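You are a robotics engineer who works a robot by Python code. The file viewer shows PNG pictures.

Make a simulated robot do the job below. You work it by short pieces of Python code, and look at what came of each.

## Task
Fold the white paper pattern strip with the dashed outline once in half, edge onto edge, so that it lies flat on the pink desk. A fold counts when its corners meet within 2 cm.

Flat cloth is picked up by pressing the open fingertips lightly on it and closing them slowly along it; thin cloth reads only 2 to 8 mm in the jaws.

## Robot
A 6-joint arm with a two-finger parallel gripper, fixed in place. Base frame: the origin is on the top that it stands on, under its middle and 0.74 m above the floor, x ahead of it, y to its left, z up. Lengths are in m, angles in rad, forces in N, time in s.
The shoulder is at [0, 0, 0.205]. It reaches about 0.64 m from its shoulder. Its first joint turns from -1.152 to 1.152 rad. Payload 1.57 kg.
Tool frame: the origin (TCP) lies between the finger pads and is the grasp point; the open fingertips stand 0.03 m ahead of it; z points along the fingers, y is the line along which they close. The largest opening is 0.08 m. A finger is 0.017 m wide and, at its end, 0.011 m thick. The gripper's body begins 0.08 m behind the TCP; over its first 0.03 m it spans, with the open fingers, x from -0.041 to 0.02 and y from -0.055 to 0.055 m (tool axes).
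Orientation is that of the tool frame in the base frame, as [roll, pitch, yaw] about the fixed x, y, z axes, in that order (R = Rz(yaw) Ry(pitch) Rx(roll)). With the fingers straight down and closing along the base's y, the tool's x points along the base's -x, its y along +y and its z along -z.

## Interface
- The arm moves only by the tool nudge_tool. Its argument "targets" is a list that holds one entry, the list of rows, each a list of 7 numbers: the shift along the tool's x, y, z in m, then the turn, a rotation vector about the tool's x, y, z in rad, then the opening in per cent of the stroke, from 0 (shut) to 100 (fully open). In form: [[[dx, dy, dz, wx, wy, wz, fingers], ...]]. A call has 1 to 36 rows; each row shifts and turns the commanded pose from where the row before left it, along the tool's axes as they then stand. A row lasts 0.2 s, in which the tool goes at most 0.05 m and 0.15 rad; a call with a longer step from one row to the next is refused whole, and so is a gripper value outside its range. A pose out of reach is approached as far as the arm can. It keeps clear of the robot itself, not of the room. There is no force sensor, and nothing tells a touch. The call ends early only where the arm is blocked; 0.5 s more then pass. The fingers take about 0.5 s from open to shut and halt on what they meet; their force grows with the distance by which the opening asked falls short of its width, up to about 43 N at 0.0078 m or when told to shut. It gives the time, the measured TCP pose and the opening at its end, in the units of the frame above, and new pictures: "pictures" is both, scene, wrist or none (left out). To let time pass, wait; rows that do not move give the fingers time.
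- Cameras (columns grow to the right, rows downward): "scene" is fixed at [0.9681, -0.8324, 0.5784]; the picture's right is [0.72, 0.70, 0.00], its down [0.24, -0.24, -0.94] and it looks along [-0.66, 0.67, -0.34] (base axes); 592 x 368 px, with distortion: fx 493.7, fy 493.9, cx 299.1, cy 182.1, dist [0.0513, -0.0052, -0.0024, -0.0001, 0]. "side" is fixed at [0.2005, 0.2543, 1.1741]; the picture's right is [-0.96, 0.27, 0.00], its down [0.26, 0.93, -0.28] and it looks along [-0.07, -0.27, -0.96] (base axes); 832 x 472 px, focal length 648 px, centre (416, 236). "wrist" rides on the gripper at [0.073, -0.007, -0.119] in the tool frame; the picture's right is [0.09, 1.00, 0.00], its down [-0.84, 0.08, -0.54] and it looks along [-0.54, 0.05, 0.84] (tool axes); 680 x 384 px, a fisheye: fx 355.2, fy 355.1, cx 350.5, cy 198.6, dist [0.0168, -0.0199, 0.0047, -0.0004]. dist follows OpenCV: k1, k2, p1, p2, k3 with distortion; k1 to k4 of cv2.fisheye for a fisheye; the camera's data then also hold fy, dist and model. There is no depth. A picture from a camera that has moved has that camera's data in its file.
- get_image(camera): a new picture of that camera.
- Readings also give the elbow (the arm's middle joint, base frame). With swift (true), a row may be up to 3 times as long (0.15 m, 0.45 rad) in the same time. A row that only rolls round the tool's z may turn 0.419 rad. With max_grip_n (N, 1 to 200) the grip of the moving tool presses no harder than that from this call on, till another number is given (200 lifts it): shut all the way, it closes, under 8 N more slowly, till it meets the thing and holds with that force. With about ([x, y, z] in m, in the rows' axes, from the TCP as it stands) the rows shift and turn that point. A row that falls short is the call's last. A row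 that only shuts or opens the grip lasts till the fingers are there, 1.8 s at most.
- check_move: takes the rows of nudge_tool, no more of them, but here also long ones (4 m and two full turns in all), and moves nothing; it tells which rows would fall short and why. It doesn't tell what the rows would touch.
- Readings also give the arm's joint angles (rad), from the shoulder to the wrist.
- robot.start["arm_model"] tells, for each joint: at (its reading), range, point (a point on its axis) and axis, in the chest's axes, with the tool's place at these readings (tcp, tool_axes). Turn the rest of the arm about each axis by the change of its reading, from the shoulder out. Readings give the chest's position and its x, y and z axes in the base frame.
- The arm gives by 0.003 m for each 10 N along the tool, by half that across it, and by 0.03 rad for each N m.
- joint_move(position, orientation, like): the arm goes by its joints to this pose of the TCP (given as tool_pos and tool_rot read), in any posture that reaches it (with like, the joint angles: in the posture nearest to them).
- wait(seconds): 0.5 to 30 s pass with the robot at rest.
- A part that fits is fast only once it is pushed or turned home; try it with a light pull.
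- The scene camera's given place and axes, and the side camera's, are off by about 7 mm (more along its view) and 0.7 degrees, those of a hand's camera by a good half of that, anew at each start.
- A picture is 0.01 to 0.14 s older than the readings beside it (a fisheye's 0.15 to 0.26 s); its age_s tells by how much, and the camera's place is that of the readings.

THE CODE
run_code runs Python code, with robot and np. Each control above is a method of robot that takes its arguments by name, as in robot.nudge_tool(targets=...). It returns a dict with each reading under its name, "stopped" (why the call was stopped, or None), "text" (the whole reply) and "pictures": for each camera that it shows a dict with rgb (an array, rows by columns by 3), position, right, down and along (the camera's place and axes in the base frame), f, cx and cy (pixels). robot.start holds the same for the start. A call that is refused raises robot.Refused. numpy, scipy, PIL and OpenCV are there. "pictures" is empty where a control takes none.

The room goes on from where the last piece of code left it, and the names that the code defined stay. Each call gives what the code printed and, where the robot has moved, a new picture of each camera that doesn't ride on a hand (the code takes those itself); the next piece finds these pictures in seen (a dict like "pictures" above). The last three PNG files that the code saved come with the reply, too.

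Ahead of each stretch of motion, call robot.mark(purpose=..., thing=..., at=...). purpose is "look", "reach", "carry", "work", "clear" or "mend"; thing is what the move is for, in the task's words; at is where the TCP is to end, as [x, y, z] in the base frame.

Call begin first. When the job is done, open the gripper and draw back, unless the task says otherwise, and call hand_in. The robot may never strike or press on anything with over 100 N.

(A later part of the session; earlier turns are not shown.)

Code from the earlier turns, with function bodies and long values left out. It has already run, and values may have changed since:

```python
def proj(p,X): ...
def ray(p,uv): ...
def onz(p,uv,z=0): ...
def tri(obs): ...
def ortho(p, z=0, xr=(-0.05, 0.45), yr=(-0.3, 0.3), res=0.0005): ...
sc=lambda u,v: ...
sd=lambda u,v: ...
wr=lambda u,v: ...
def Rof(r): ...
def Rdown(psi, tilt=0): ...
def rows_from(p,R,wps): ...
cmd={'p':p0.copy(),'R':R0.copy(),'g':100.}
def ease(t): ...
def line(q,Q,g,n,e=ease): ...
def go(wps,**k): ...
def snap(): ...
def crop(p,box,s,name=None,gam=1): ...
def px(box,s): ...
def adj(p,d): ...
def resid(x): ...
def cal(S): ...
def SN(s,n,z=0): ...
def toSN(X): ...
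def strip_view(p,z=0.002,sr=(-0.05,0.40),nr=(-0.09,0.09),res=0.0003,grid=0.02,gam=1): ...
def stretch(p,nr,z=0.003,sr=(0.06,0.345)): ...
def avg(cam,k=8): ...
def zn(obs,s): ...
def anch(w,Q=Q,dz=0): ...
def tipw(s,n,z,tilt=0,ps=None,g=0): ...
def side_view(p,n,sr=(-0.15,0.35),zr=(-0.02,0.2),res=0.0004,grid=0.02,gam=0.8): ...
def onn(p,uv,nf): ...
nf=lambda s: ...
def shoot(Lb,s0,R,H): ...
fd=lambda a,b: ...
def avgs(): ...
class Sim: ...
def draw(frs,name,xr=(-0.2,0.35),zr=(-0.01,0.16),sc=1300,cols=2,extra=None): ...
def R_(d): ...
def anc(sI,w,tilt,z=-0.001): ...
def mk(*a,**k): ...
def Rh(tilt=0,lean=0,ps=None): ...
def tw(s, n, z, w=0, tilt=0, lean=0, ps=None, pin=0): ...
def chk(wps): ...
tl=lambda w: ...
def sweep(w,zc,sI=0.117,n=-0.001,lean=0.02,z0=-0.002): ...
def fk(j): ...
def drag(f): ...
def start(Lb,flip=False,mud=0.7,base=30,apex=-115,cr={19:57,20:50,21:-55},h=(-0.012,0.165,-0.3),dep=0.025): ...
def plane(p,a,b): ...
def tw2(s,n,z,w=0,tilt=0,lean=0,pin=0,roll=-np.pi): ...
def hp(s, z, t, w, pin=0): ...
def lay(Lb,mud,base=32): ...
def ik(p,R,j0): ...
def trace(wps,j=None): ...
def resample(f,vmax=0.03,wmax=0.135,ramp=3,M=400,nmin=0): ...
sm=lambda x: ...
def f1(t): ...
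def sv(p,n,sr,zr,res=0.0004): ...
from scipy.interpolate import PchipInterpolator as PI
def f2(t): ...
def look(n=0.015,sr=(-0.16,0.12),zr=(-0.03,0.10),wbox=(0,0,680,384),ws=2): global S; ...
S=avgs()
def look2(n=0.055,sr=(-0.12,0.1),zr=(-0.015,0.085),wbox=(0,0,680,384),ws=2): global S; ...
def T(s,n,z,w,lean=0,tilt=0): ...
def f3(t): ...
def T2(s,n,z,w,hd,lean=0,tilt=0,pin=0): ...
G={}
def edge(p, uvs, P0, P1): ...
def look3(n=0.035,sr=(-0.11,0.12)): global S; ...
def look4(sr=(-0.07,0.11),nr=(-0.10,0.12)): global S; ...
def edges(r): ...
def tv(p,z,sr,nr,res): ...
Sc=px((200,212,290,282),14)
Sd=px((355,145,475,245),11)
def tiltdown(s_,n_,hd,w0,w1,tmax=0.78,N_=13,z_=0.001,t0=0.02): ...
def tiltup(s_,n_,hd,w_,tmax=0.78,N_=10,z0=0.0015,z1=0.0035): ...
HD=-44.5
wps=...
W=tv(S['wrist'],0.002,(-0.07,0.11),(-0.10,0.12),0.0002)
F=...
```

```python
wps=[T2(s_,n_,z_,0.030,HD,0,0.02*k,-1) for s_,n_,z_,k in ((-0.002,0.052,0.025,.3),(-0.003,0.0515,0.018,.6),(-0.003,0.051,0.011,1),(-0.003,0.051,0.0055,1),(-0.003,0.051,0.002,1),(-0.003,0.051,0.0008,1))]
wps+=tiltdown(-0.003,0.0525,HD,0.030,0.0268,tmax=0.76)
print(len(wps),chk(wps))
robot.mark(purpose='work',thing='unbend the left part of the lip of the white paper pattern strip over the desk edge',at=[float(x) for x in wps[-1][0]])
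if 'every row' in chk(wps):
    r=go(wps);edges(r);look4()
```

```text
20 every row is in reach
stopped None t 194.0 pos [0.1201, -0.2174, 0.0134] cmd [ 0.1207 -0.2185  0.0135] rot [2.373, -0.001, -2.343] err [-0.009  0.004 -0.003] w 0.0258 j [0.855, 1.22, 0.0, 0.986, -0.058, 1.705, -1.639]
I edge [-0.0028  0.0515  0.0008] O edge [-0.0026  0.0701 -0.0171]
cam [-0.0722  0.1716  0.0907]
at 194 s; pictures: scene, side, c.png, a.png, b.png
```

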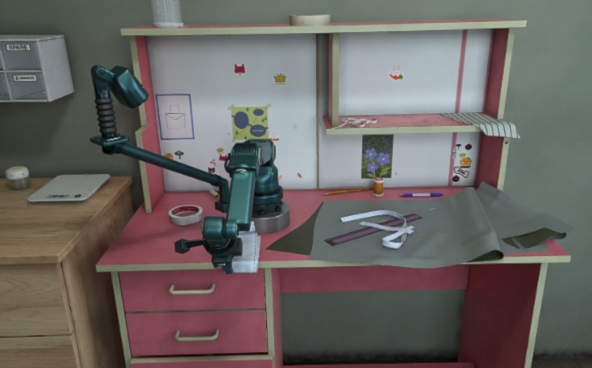

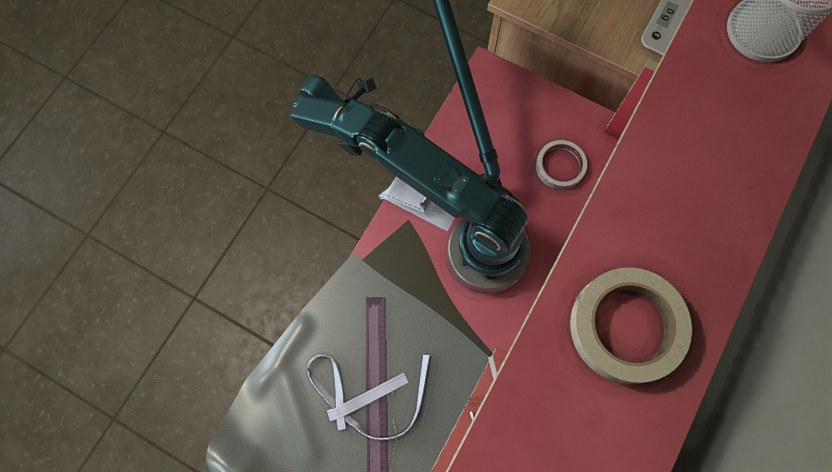

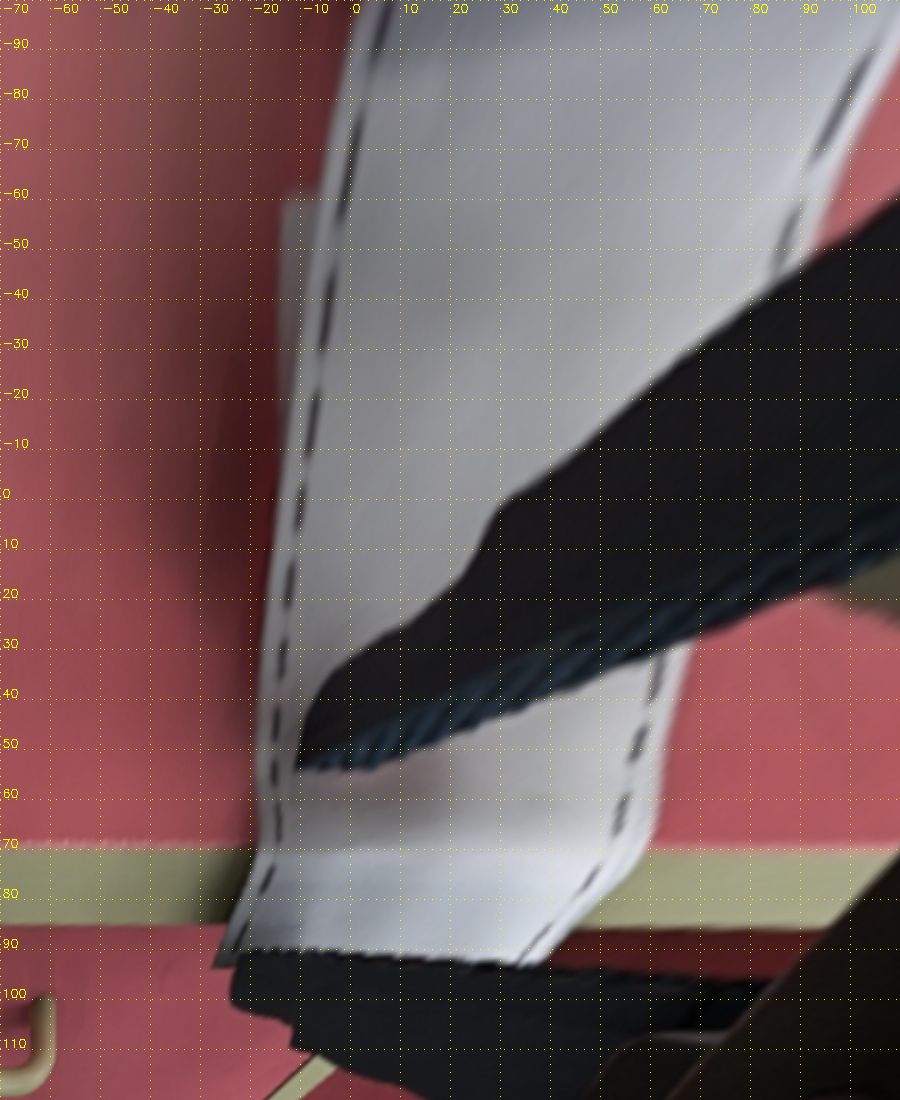

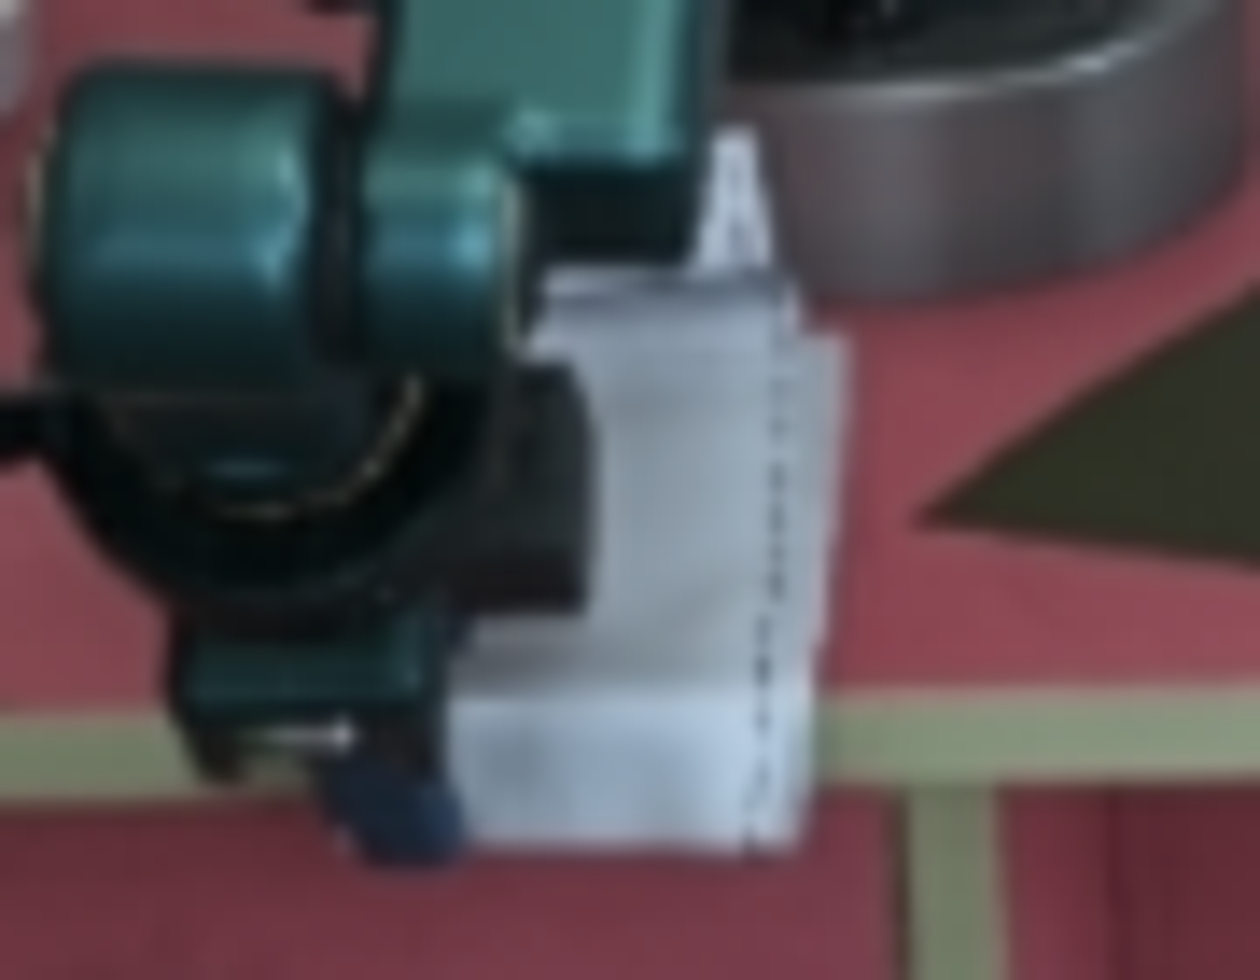

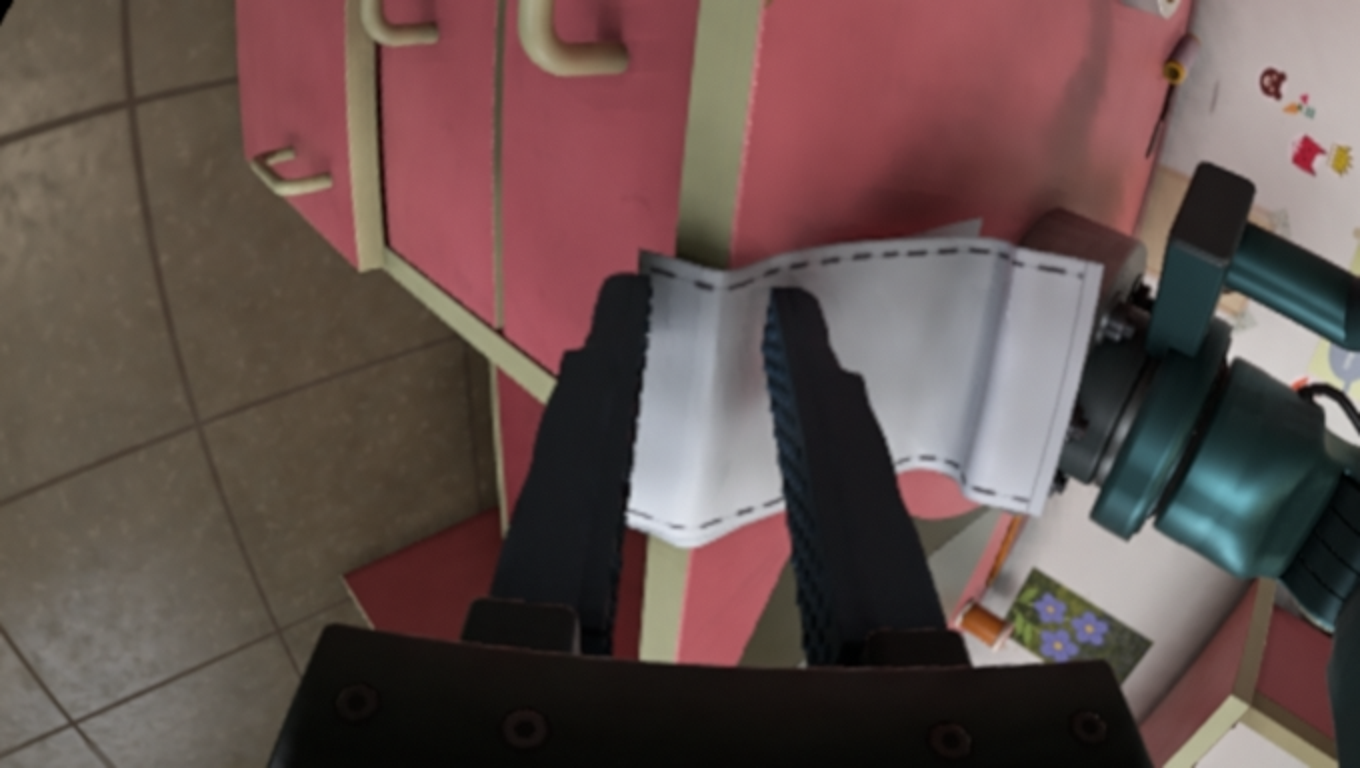

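```python
wps=tiltup(-0.003,0.0525,HD,0.0268,tmax=0.76,z0=0.0012,z1=0.0008)
K=np.array([(-0.003,0.0525,HD,0.0),(-0.003,0.044,-37,0.025),(-0.003,0.034,-12,0.025),(-0.001,0.031,12,0.025),(0.003,0.032,29,0.025)])
pf=PI([0,0.6,1.6,2.6,3.4],K)
wps+=resample(lambda t:(lambda k:T2(k[0],k[1],0.0008,0.0268,k[2],0,k[3],-1))(pf(3.4*t)),vmax=0.007,wmax=0.09,ramp=2)
wps+=[T2(0.003,0.032,z_,0.0268,29,0,0.02,-1) for z_ in (0.004,0.011,0.021,0.030,0.034)]
print(len(wps),chk(wps));trace(wps[-6:-5])
robot.mark(purpose='carry',thing='turn the white paper pattern strip on the desk, to bring its crinkled end to the edge',at=[float(x) for x in wps[-6][0]])
if 'every row' in chk(wps):
    r=go(wps);look3(sr=(-0.15,0.09));crop(S['scene'],(175,215,265,262),16,'a.png',1.1)
```

```text
32 every row is in reach
[0.016 0.036 0.001] [ 0.87  0.33  2.38  0.06  0.42 -3.  ] 8e-13
stopped None t 201.0 pos [0.101, -0.1735, 0.0636] cmd [ 0.1    -0.1723  0.0643] rot [-3.124, 0.003, -1.062] err [-0.002 -0.003 -0.003] w 0.0258 j [0.864, 0.195, 0.0, 2.33, 0.033, 0.616, -2.971]
cam [0.0048 0.1081 0.1806]
at 201 s; pictures: scene, side, c.png, b.png, a.png
```

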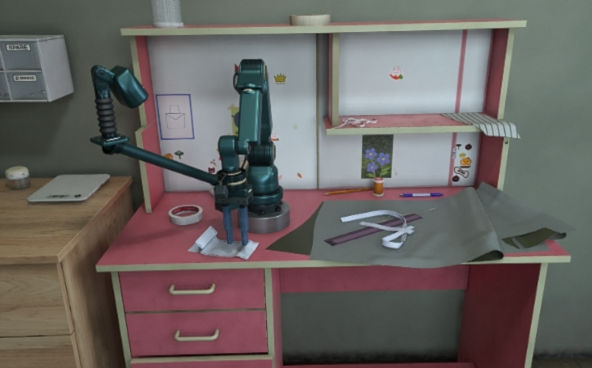

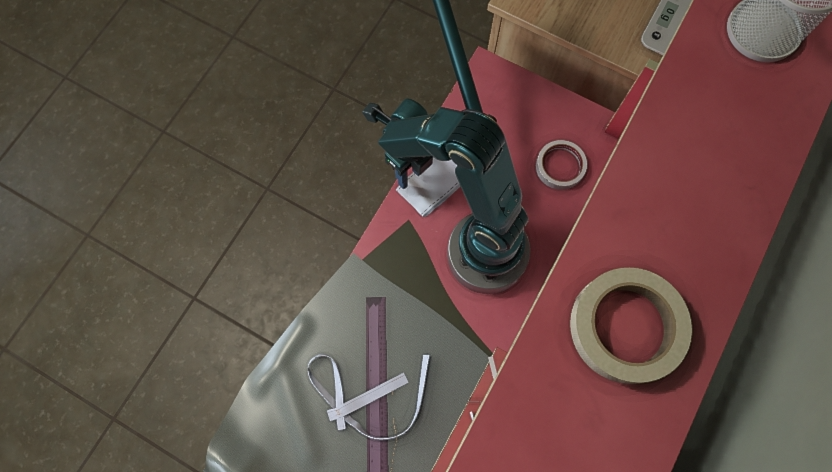

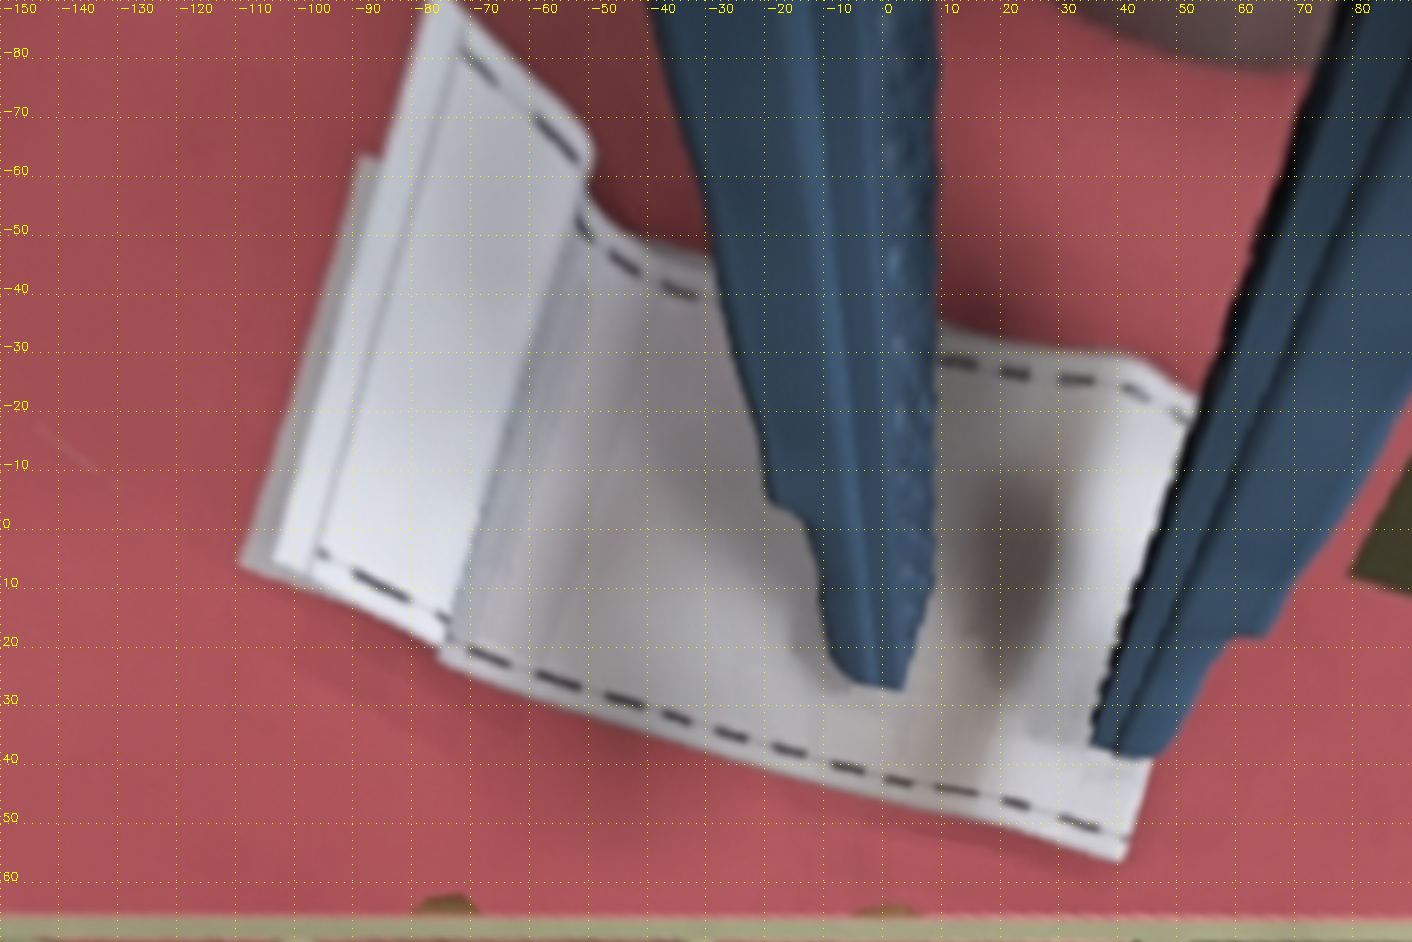

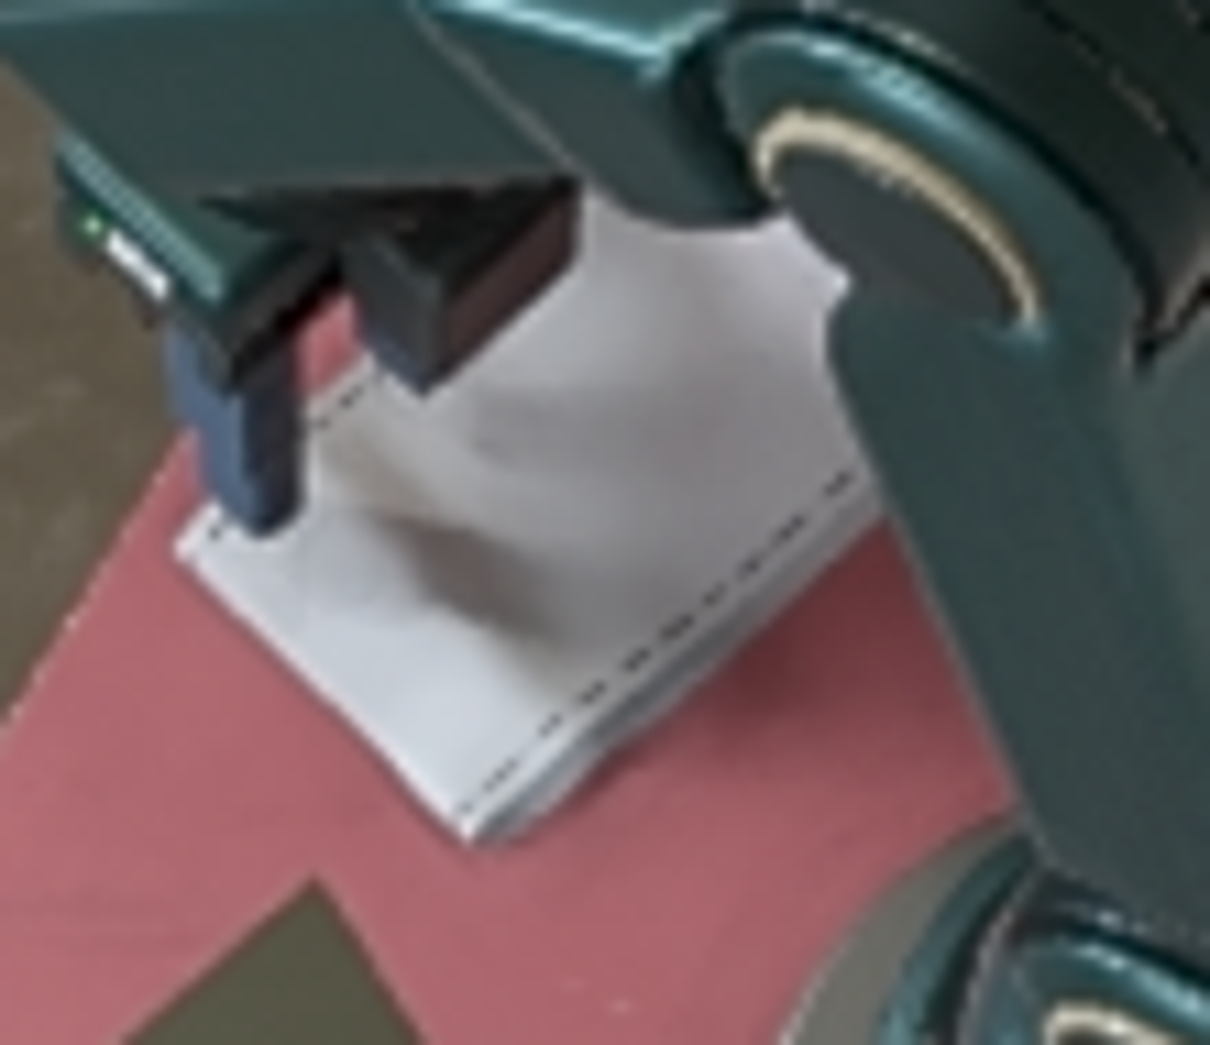

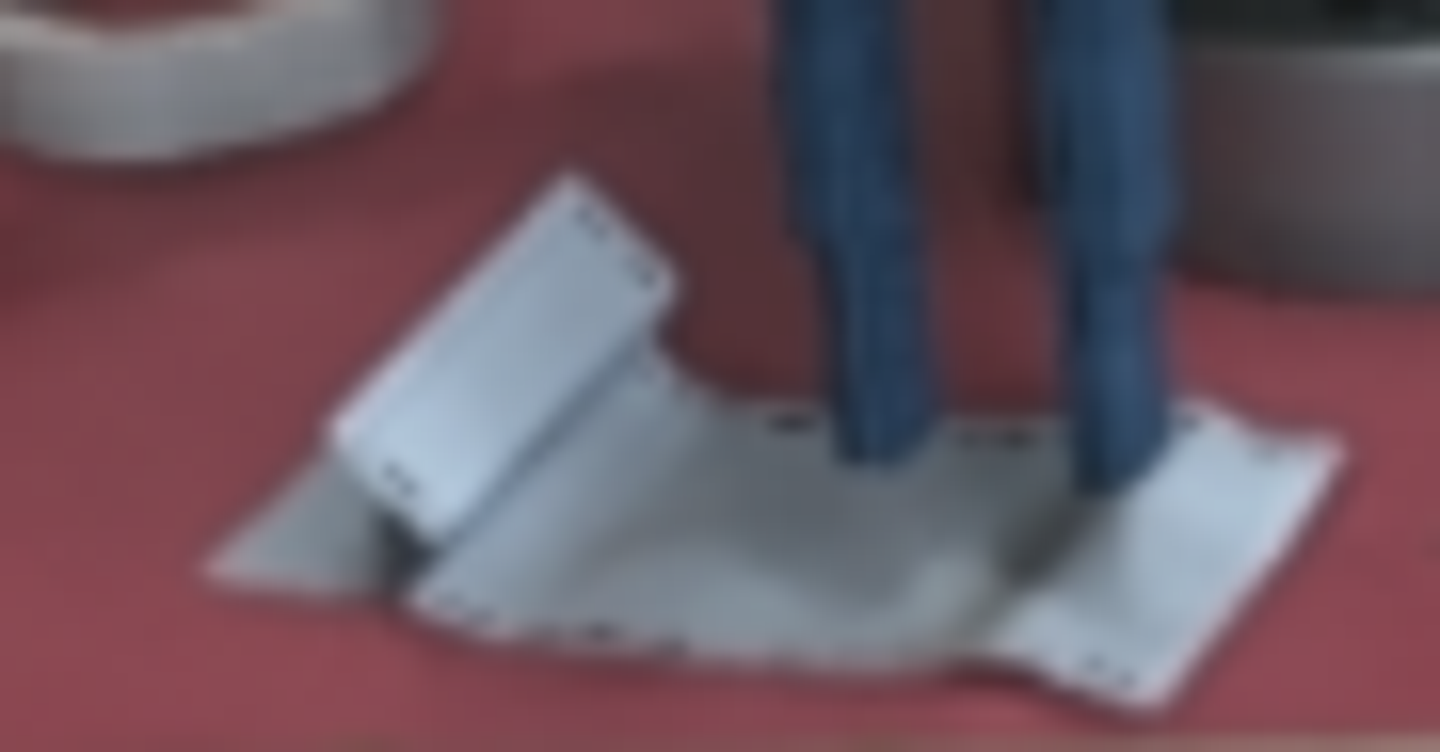

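```python
c_=toSN(cmd['p']+cmd['R'][:,2]*0.03);print(c_)
K=np.array([(c_[0],c_[1],0.034,29,0.02,0.0268),(0.008,0.030,0.030,-10,0.0,0.010),(0.0,0.024,0.018,-43,0,0),(-0.001,0.024,0.008,-48,0,0)])
pf=PI([0,1,2,2.5],K)
wps=resample(lambda t:(lambda k:T2(*k[:3],0,k[3],0,k[4]))(pf(2.5*t)),vmax=0.01,wmax=0.135,ramp=1)
wps=[(p,Q,max(0,33.5-(i+1)*5.6)) for i,(p,Q,g) in enumerate(wps)]
wps+=[T2(-0.001,0.024,z_,0,-48) for z_ in (0.0035,0.0012,0.0006)]
K=np.array([(-0.001,0.024,-48,0),(0.004,0.018,-22,0),(0.015,0.011,4,0.01),(0.030,0.007,30,0.02)])
pf=PI([0,1,2,3],K)
w2=resample(lambda t:(lambda k:T2(k[0],k[1],0.0007,0,k[2],k[3]))(pf(3*t)),vmax=0.007,wmax=0.10,ramp=2)
print(len(wps),len(w2),chk(wps+w2));trace(wps[-1:]+w2[-1:])
if 'every row' in chk(wps+w2):
    robot.mark(purpose='carry',thing='turn the white paper pattern strip on the desk, to bring its crinkled end to the edge',at=[float(x) for x in w2[-1][0]])
    r=go(wps+w2);look4(sr=(-0.11,0.11),nr=(-0.09,0.125));crop(S['side'],(355,125,485,235),10,'b.png',0.8)
```

```text
[0.01587833 0.0356928  0.03426798]
15 16 every row is in reach
[-0.001  0.024  0.001] [ 0.93  0.31  2.43  0.    0.4  -1.66] 1e-13
[0.03  0.007 0.001] [ 0.77  0.26  2.53  0.02  0.37 -2.88] 9e-13
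stopped None t 207.7 pos [0.0918, -0.1419, 0.032] cmd [ 0.0905 -0.1422  0.0307] rot [3.137, 0.026, -1.044] err [-0.005 -0.006 -0.003] w 0.0001 j [0.77, 0.258, 0.0, 2.524, 0.012, 0.386, -2.878]
cam [0.0211 0.0844 0.1465]
at 208 s; pictures: scene, side, c.png, a.png, b.png
```

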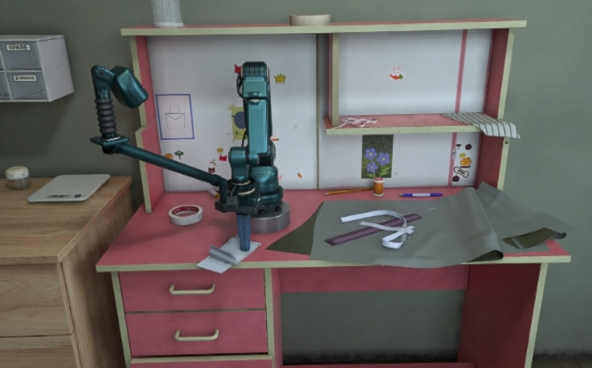

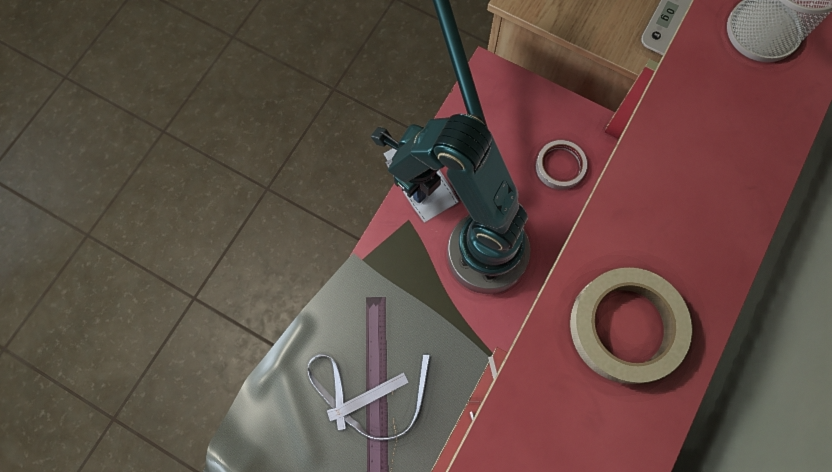

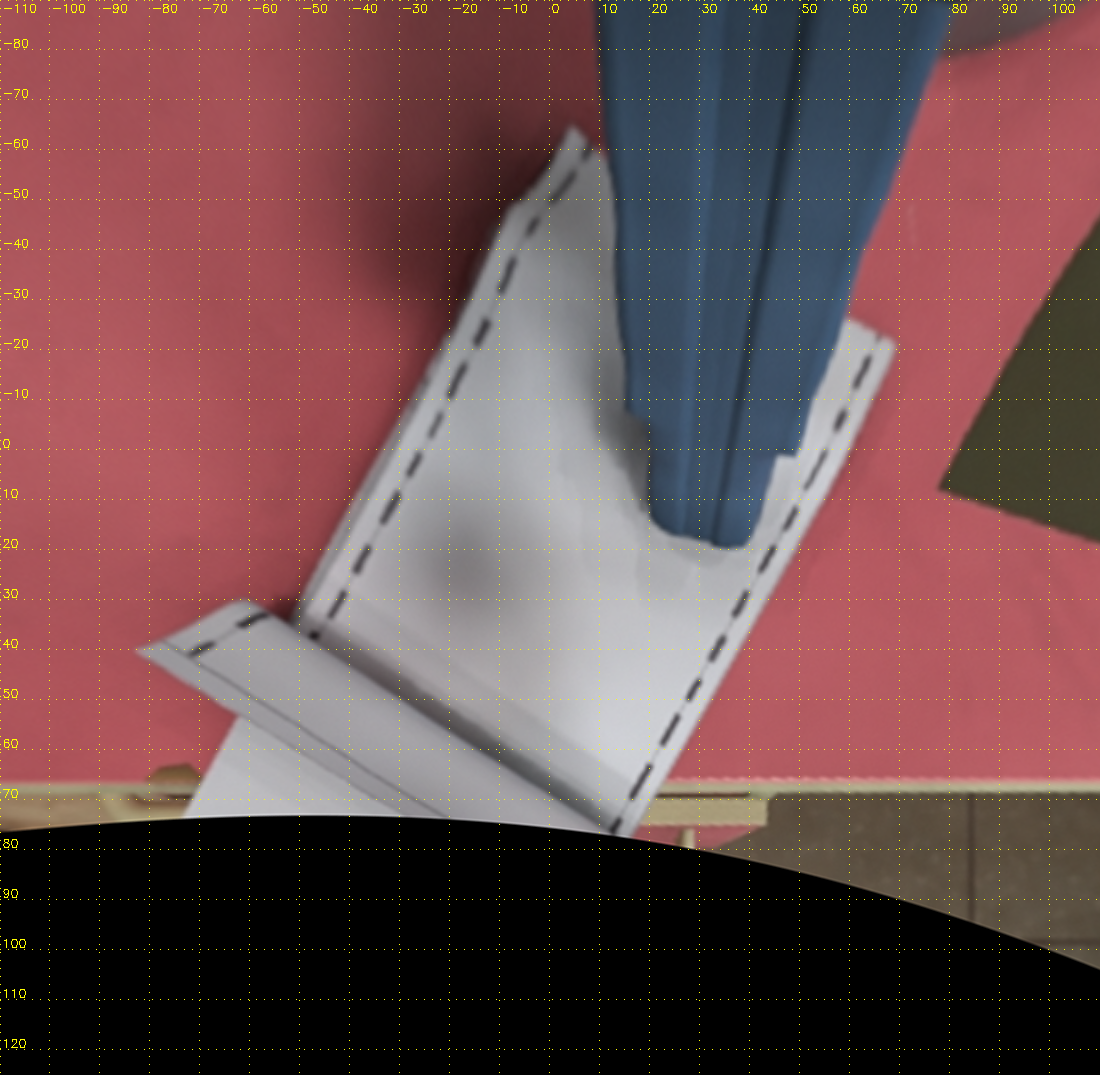

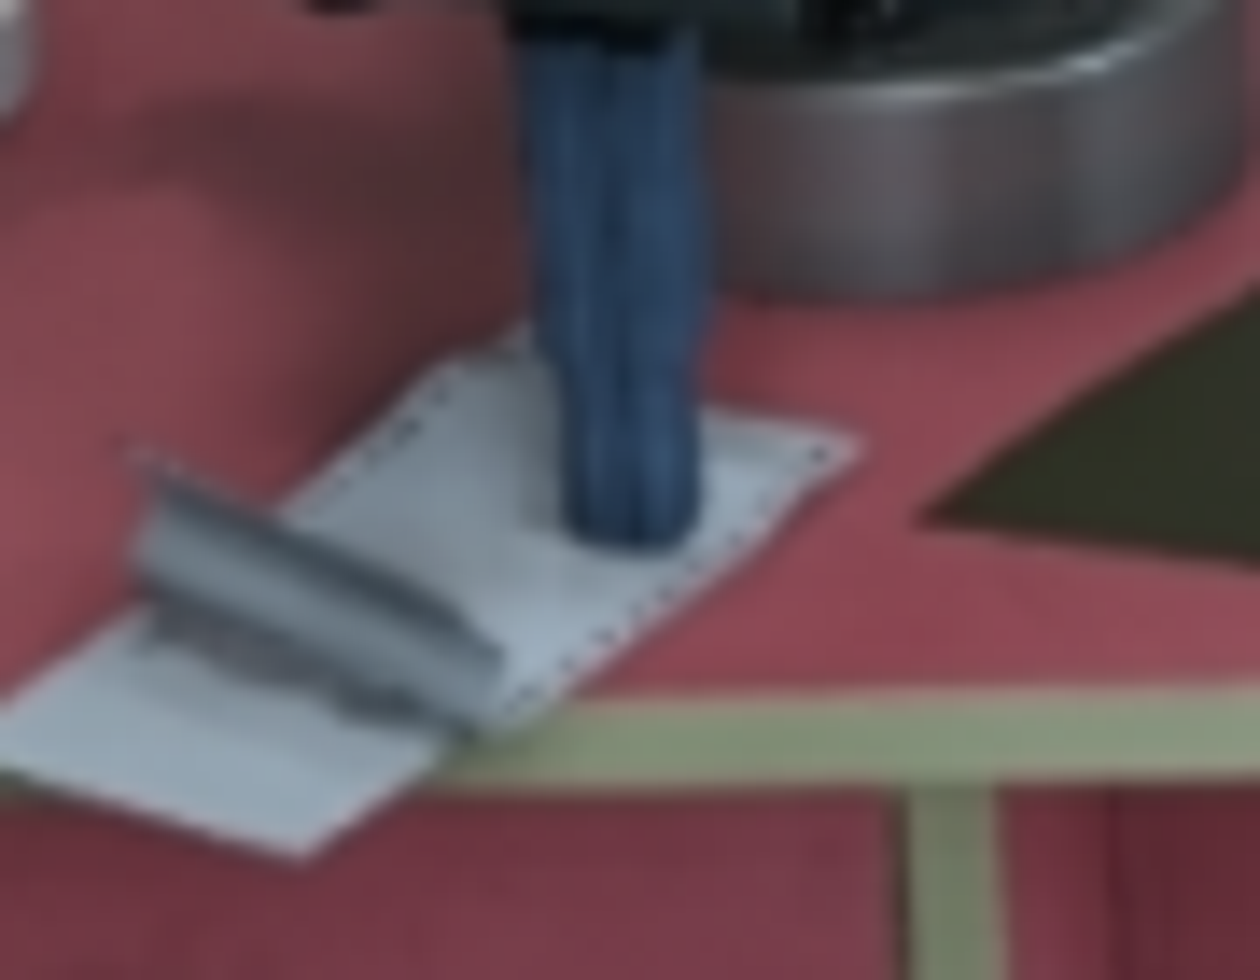

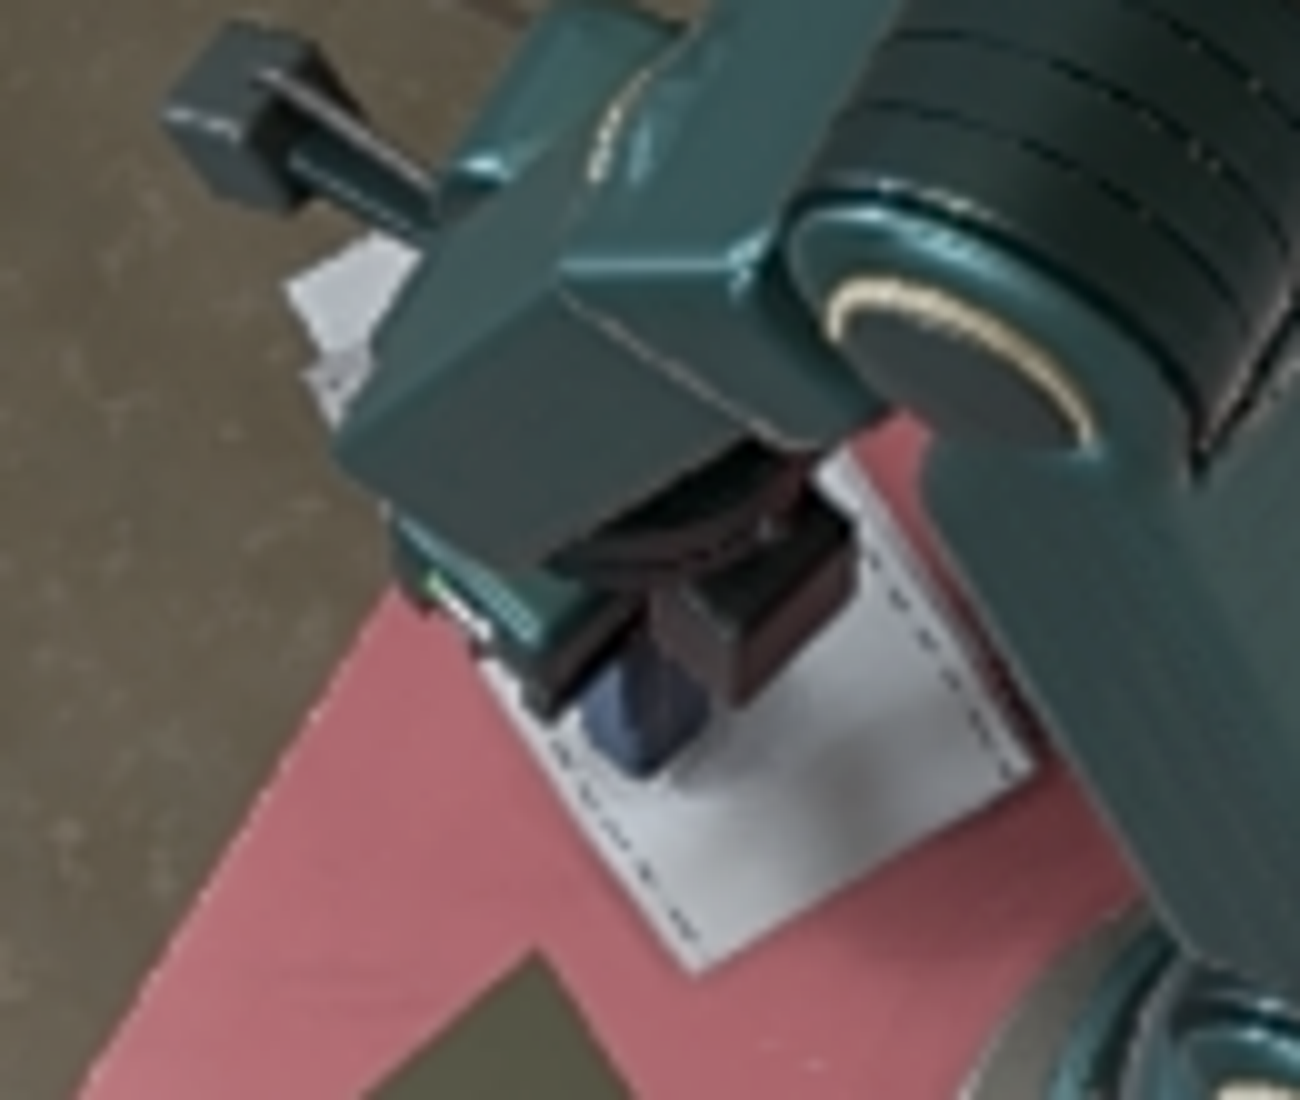

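```python
K=np.array([(0.030,0.007,0.0007,30),(0.030,0.008,0.012,28),(0.026,0.020,0.022,-10),(0.019,0.037,0.020,-55),(0.0145,0.047,0.012,-73.5)])
pf=PI([0,0.6,1.6,2.6,3.3],K)
wps=resample(lambda t:(lambda k:T2(*k[:3],0,k[3],0.02*(1-t),0.03*t))(pf(3.3*t)),vmax=0.009,wmax=0.135,ramp=2)
print(len(wps),chk(wps));trace(wps[-1:])
if 'every row' in chk(wps):
    robot.mark(purpose='reach',thing='the crinkled end of the white paper pattern strip',at=[float(x) for x in wps[-1][0]])
    r=go(wps);look4(sr=(-0.11,0.11),nr=(-0.08,0.135))
```

```text
17 every row is in reach
[0.015 0.047 0.012] [ 0.83  0.29  2.37 -0.03  0.46 -1.09] 2e-09
stopped None t 211.6 pos [0.1079, -0.1813, 0.0424] cmd [ 0.1073 -0.1801  0.042 ] rot [-3.116, 0.0, -2.849] err [-0.004 -0.    -0.005] w 0.0001 j [0.829, 0.295, 0.0, 2.353, -0.024, 0.473, -1.098]
cam [-0.0511  0.0203  0.1598]
at 212 s; pictures: scene, side, c.png, a.png, b.png
```

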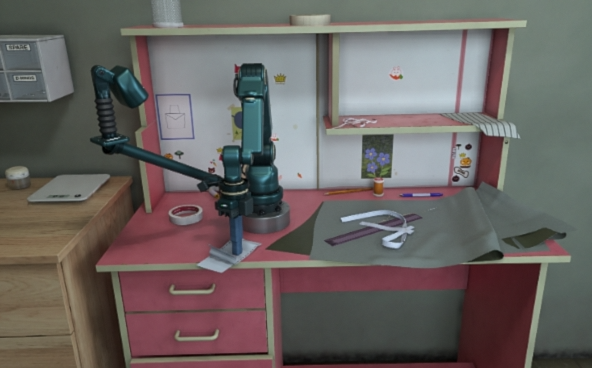

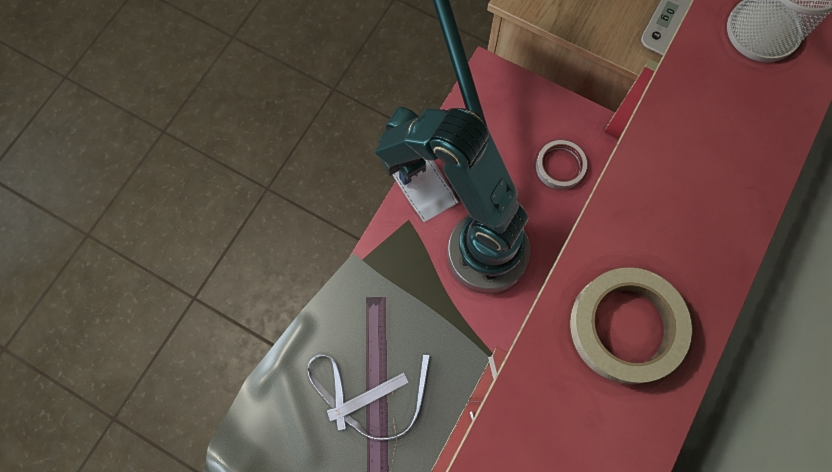

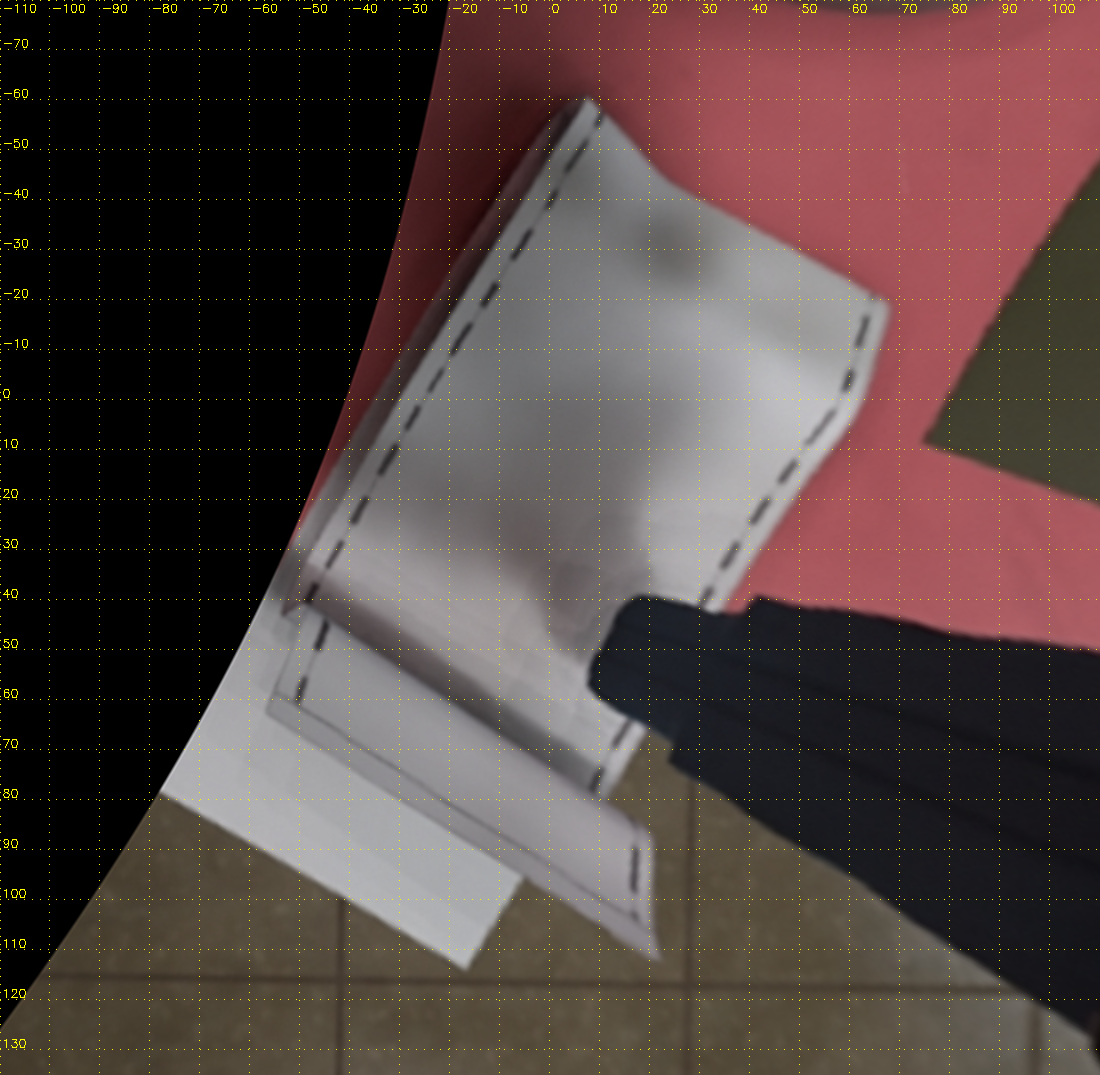

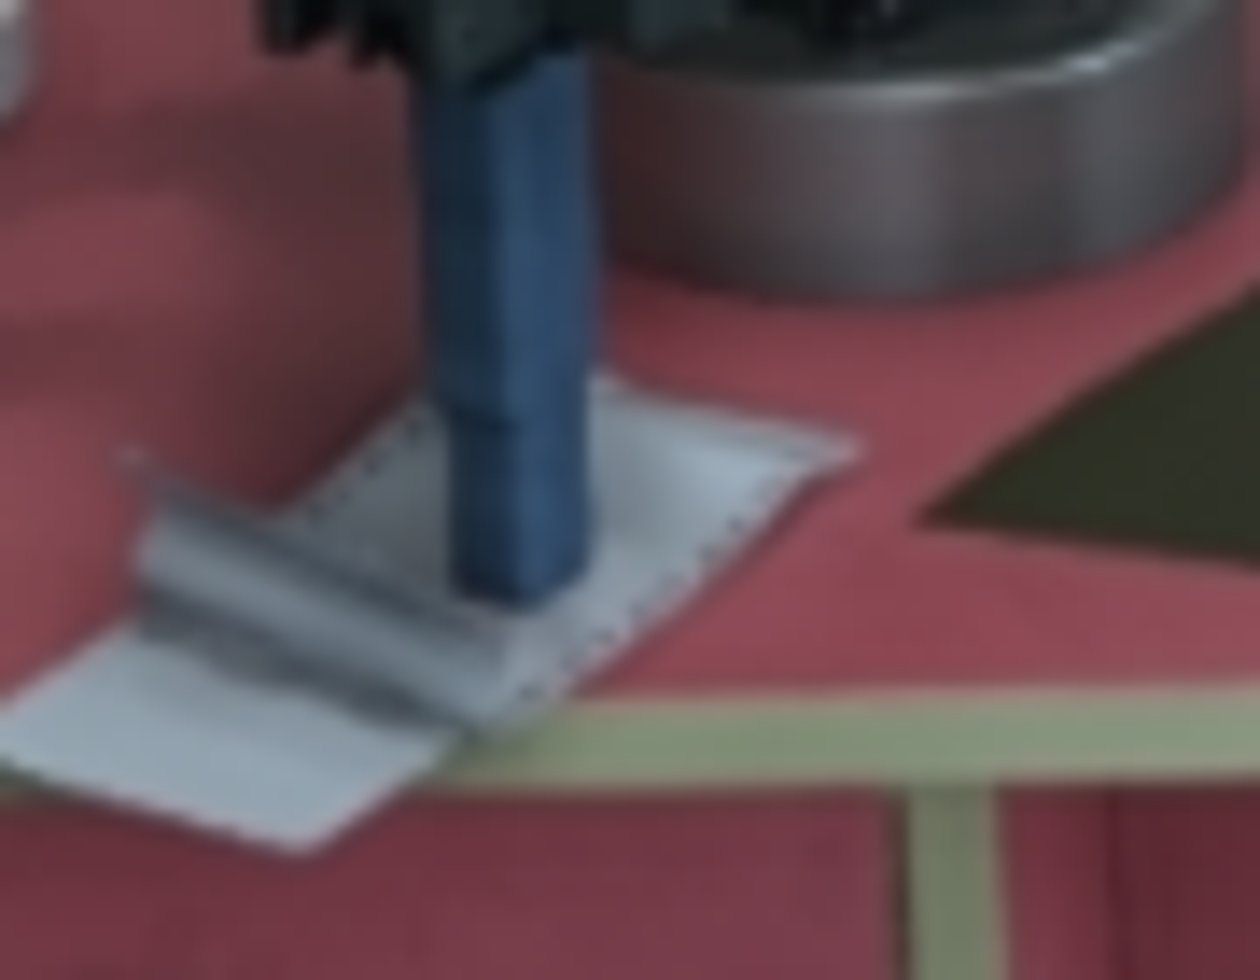

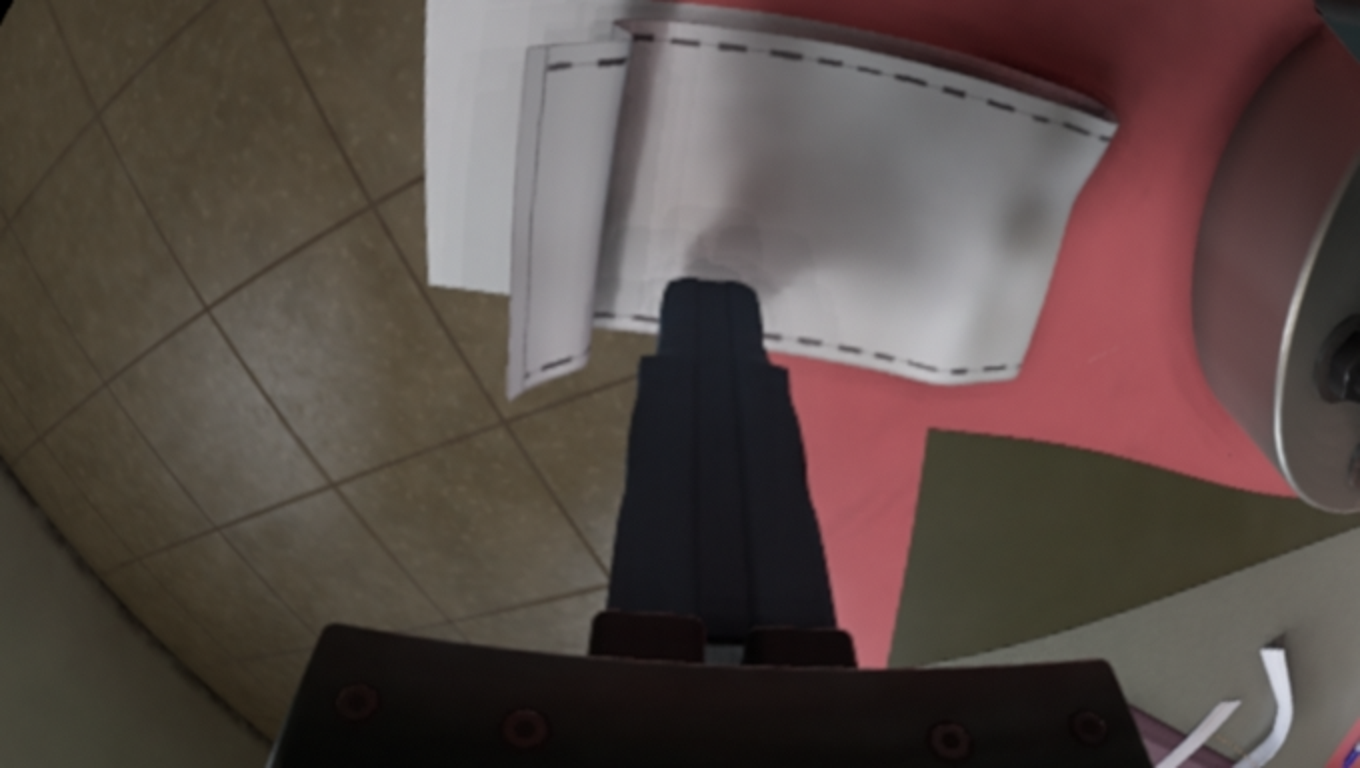

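```python
S5=dict(S)
W=tv(S['wrist'],0.002,(-0.11,0.11),(-0.08,0.135),0.0002)
F={'h20 L':[(S['wrist'],W(282,614)),(S['scene'],Sc(132,580))],
'h21 L':[(S['wrist'],W(305,602)),(S['scene'],Sc(160,492))],
'h21 R':[(S['wrist'],W(655,838)),(S['scene'],Sc(505,660))],
'B L':[(S['wrist'],W(266,712)),(S['scene'],Sc(118,448))],
'A R':[(S['wrist'],W(467,970)),(S['scene'],Sc(303,856))],
'fold R':[(S['wrist'],W(890,303)),(S['scene'],Sc(868,445))],
}
for k,o in F.items():
    X,e=tri(o);G[k]=toSN(X);print(k,(toSN(X)*1000).round(1),np.round(np.array(e)*1000,1))
for z_ in (0.003,0.007): print('h20 R',z_,toSN(onz(S['scene'],Sc(478,735),z_)).round(4),'h20 L wrist',toSN(onz(S['wrist'],W(282,614),z_)).round(4))
crop(S['wrist'],(240,0,420,210),6,'c.png',0.9)
```

```text
h20 L [-53.2  41.4  11.8] [0.2 0.2]
h21 L [-48.5  37.2  26.3] [0.8 0.8]
h21 R [15.3 81.5 16.1] [0.7 0.7]
B L [-53.4  51.3  42.2] [2. 2.]
A R [-15.1 115.3  -0.4] [0.9 0.9]
fold R [ 68.8 -19.8   2.5] [1.1 1.1]
h20 R 0.003 [0.0107 0.0826 0.003 ] h20 L wrist [-0.0536  0.0427  0.003 ]
h20 R 0.007 [0.0118 0.0898 0.007 ] h20 L wrist [-0.0535  0.0421  0.007 ]
at 212 s; pictures: c.png
```

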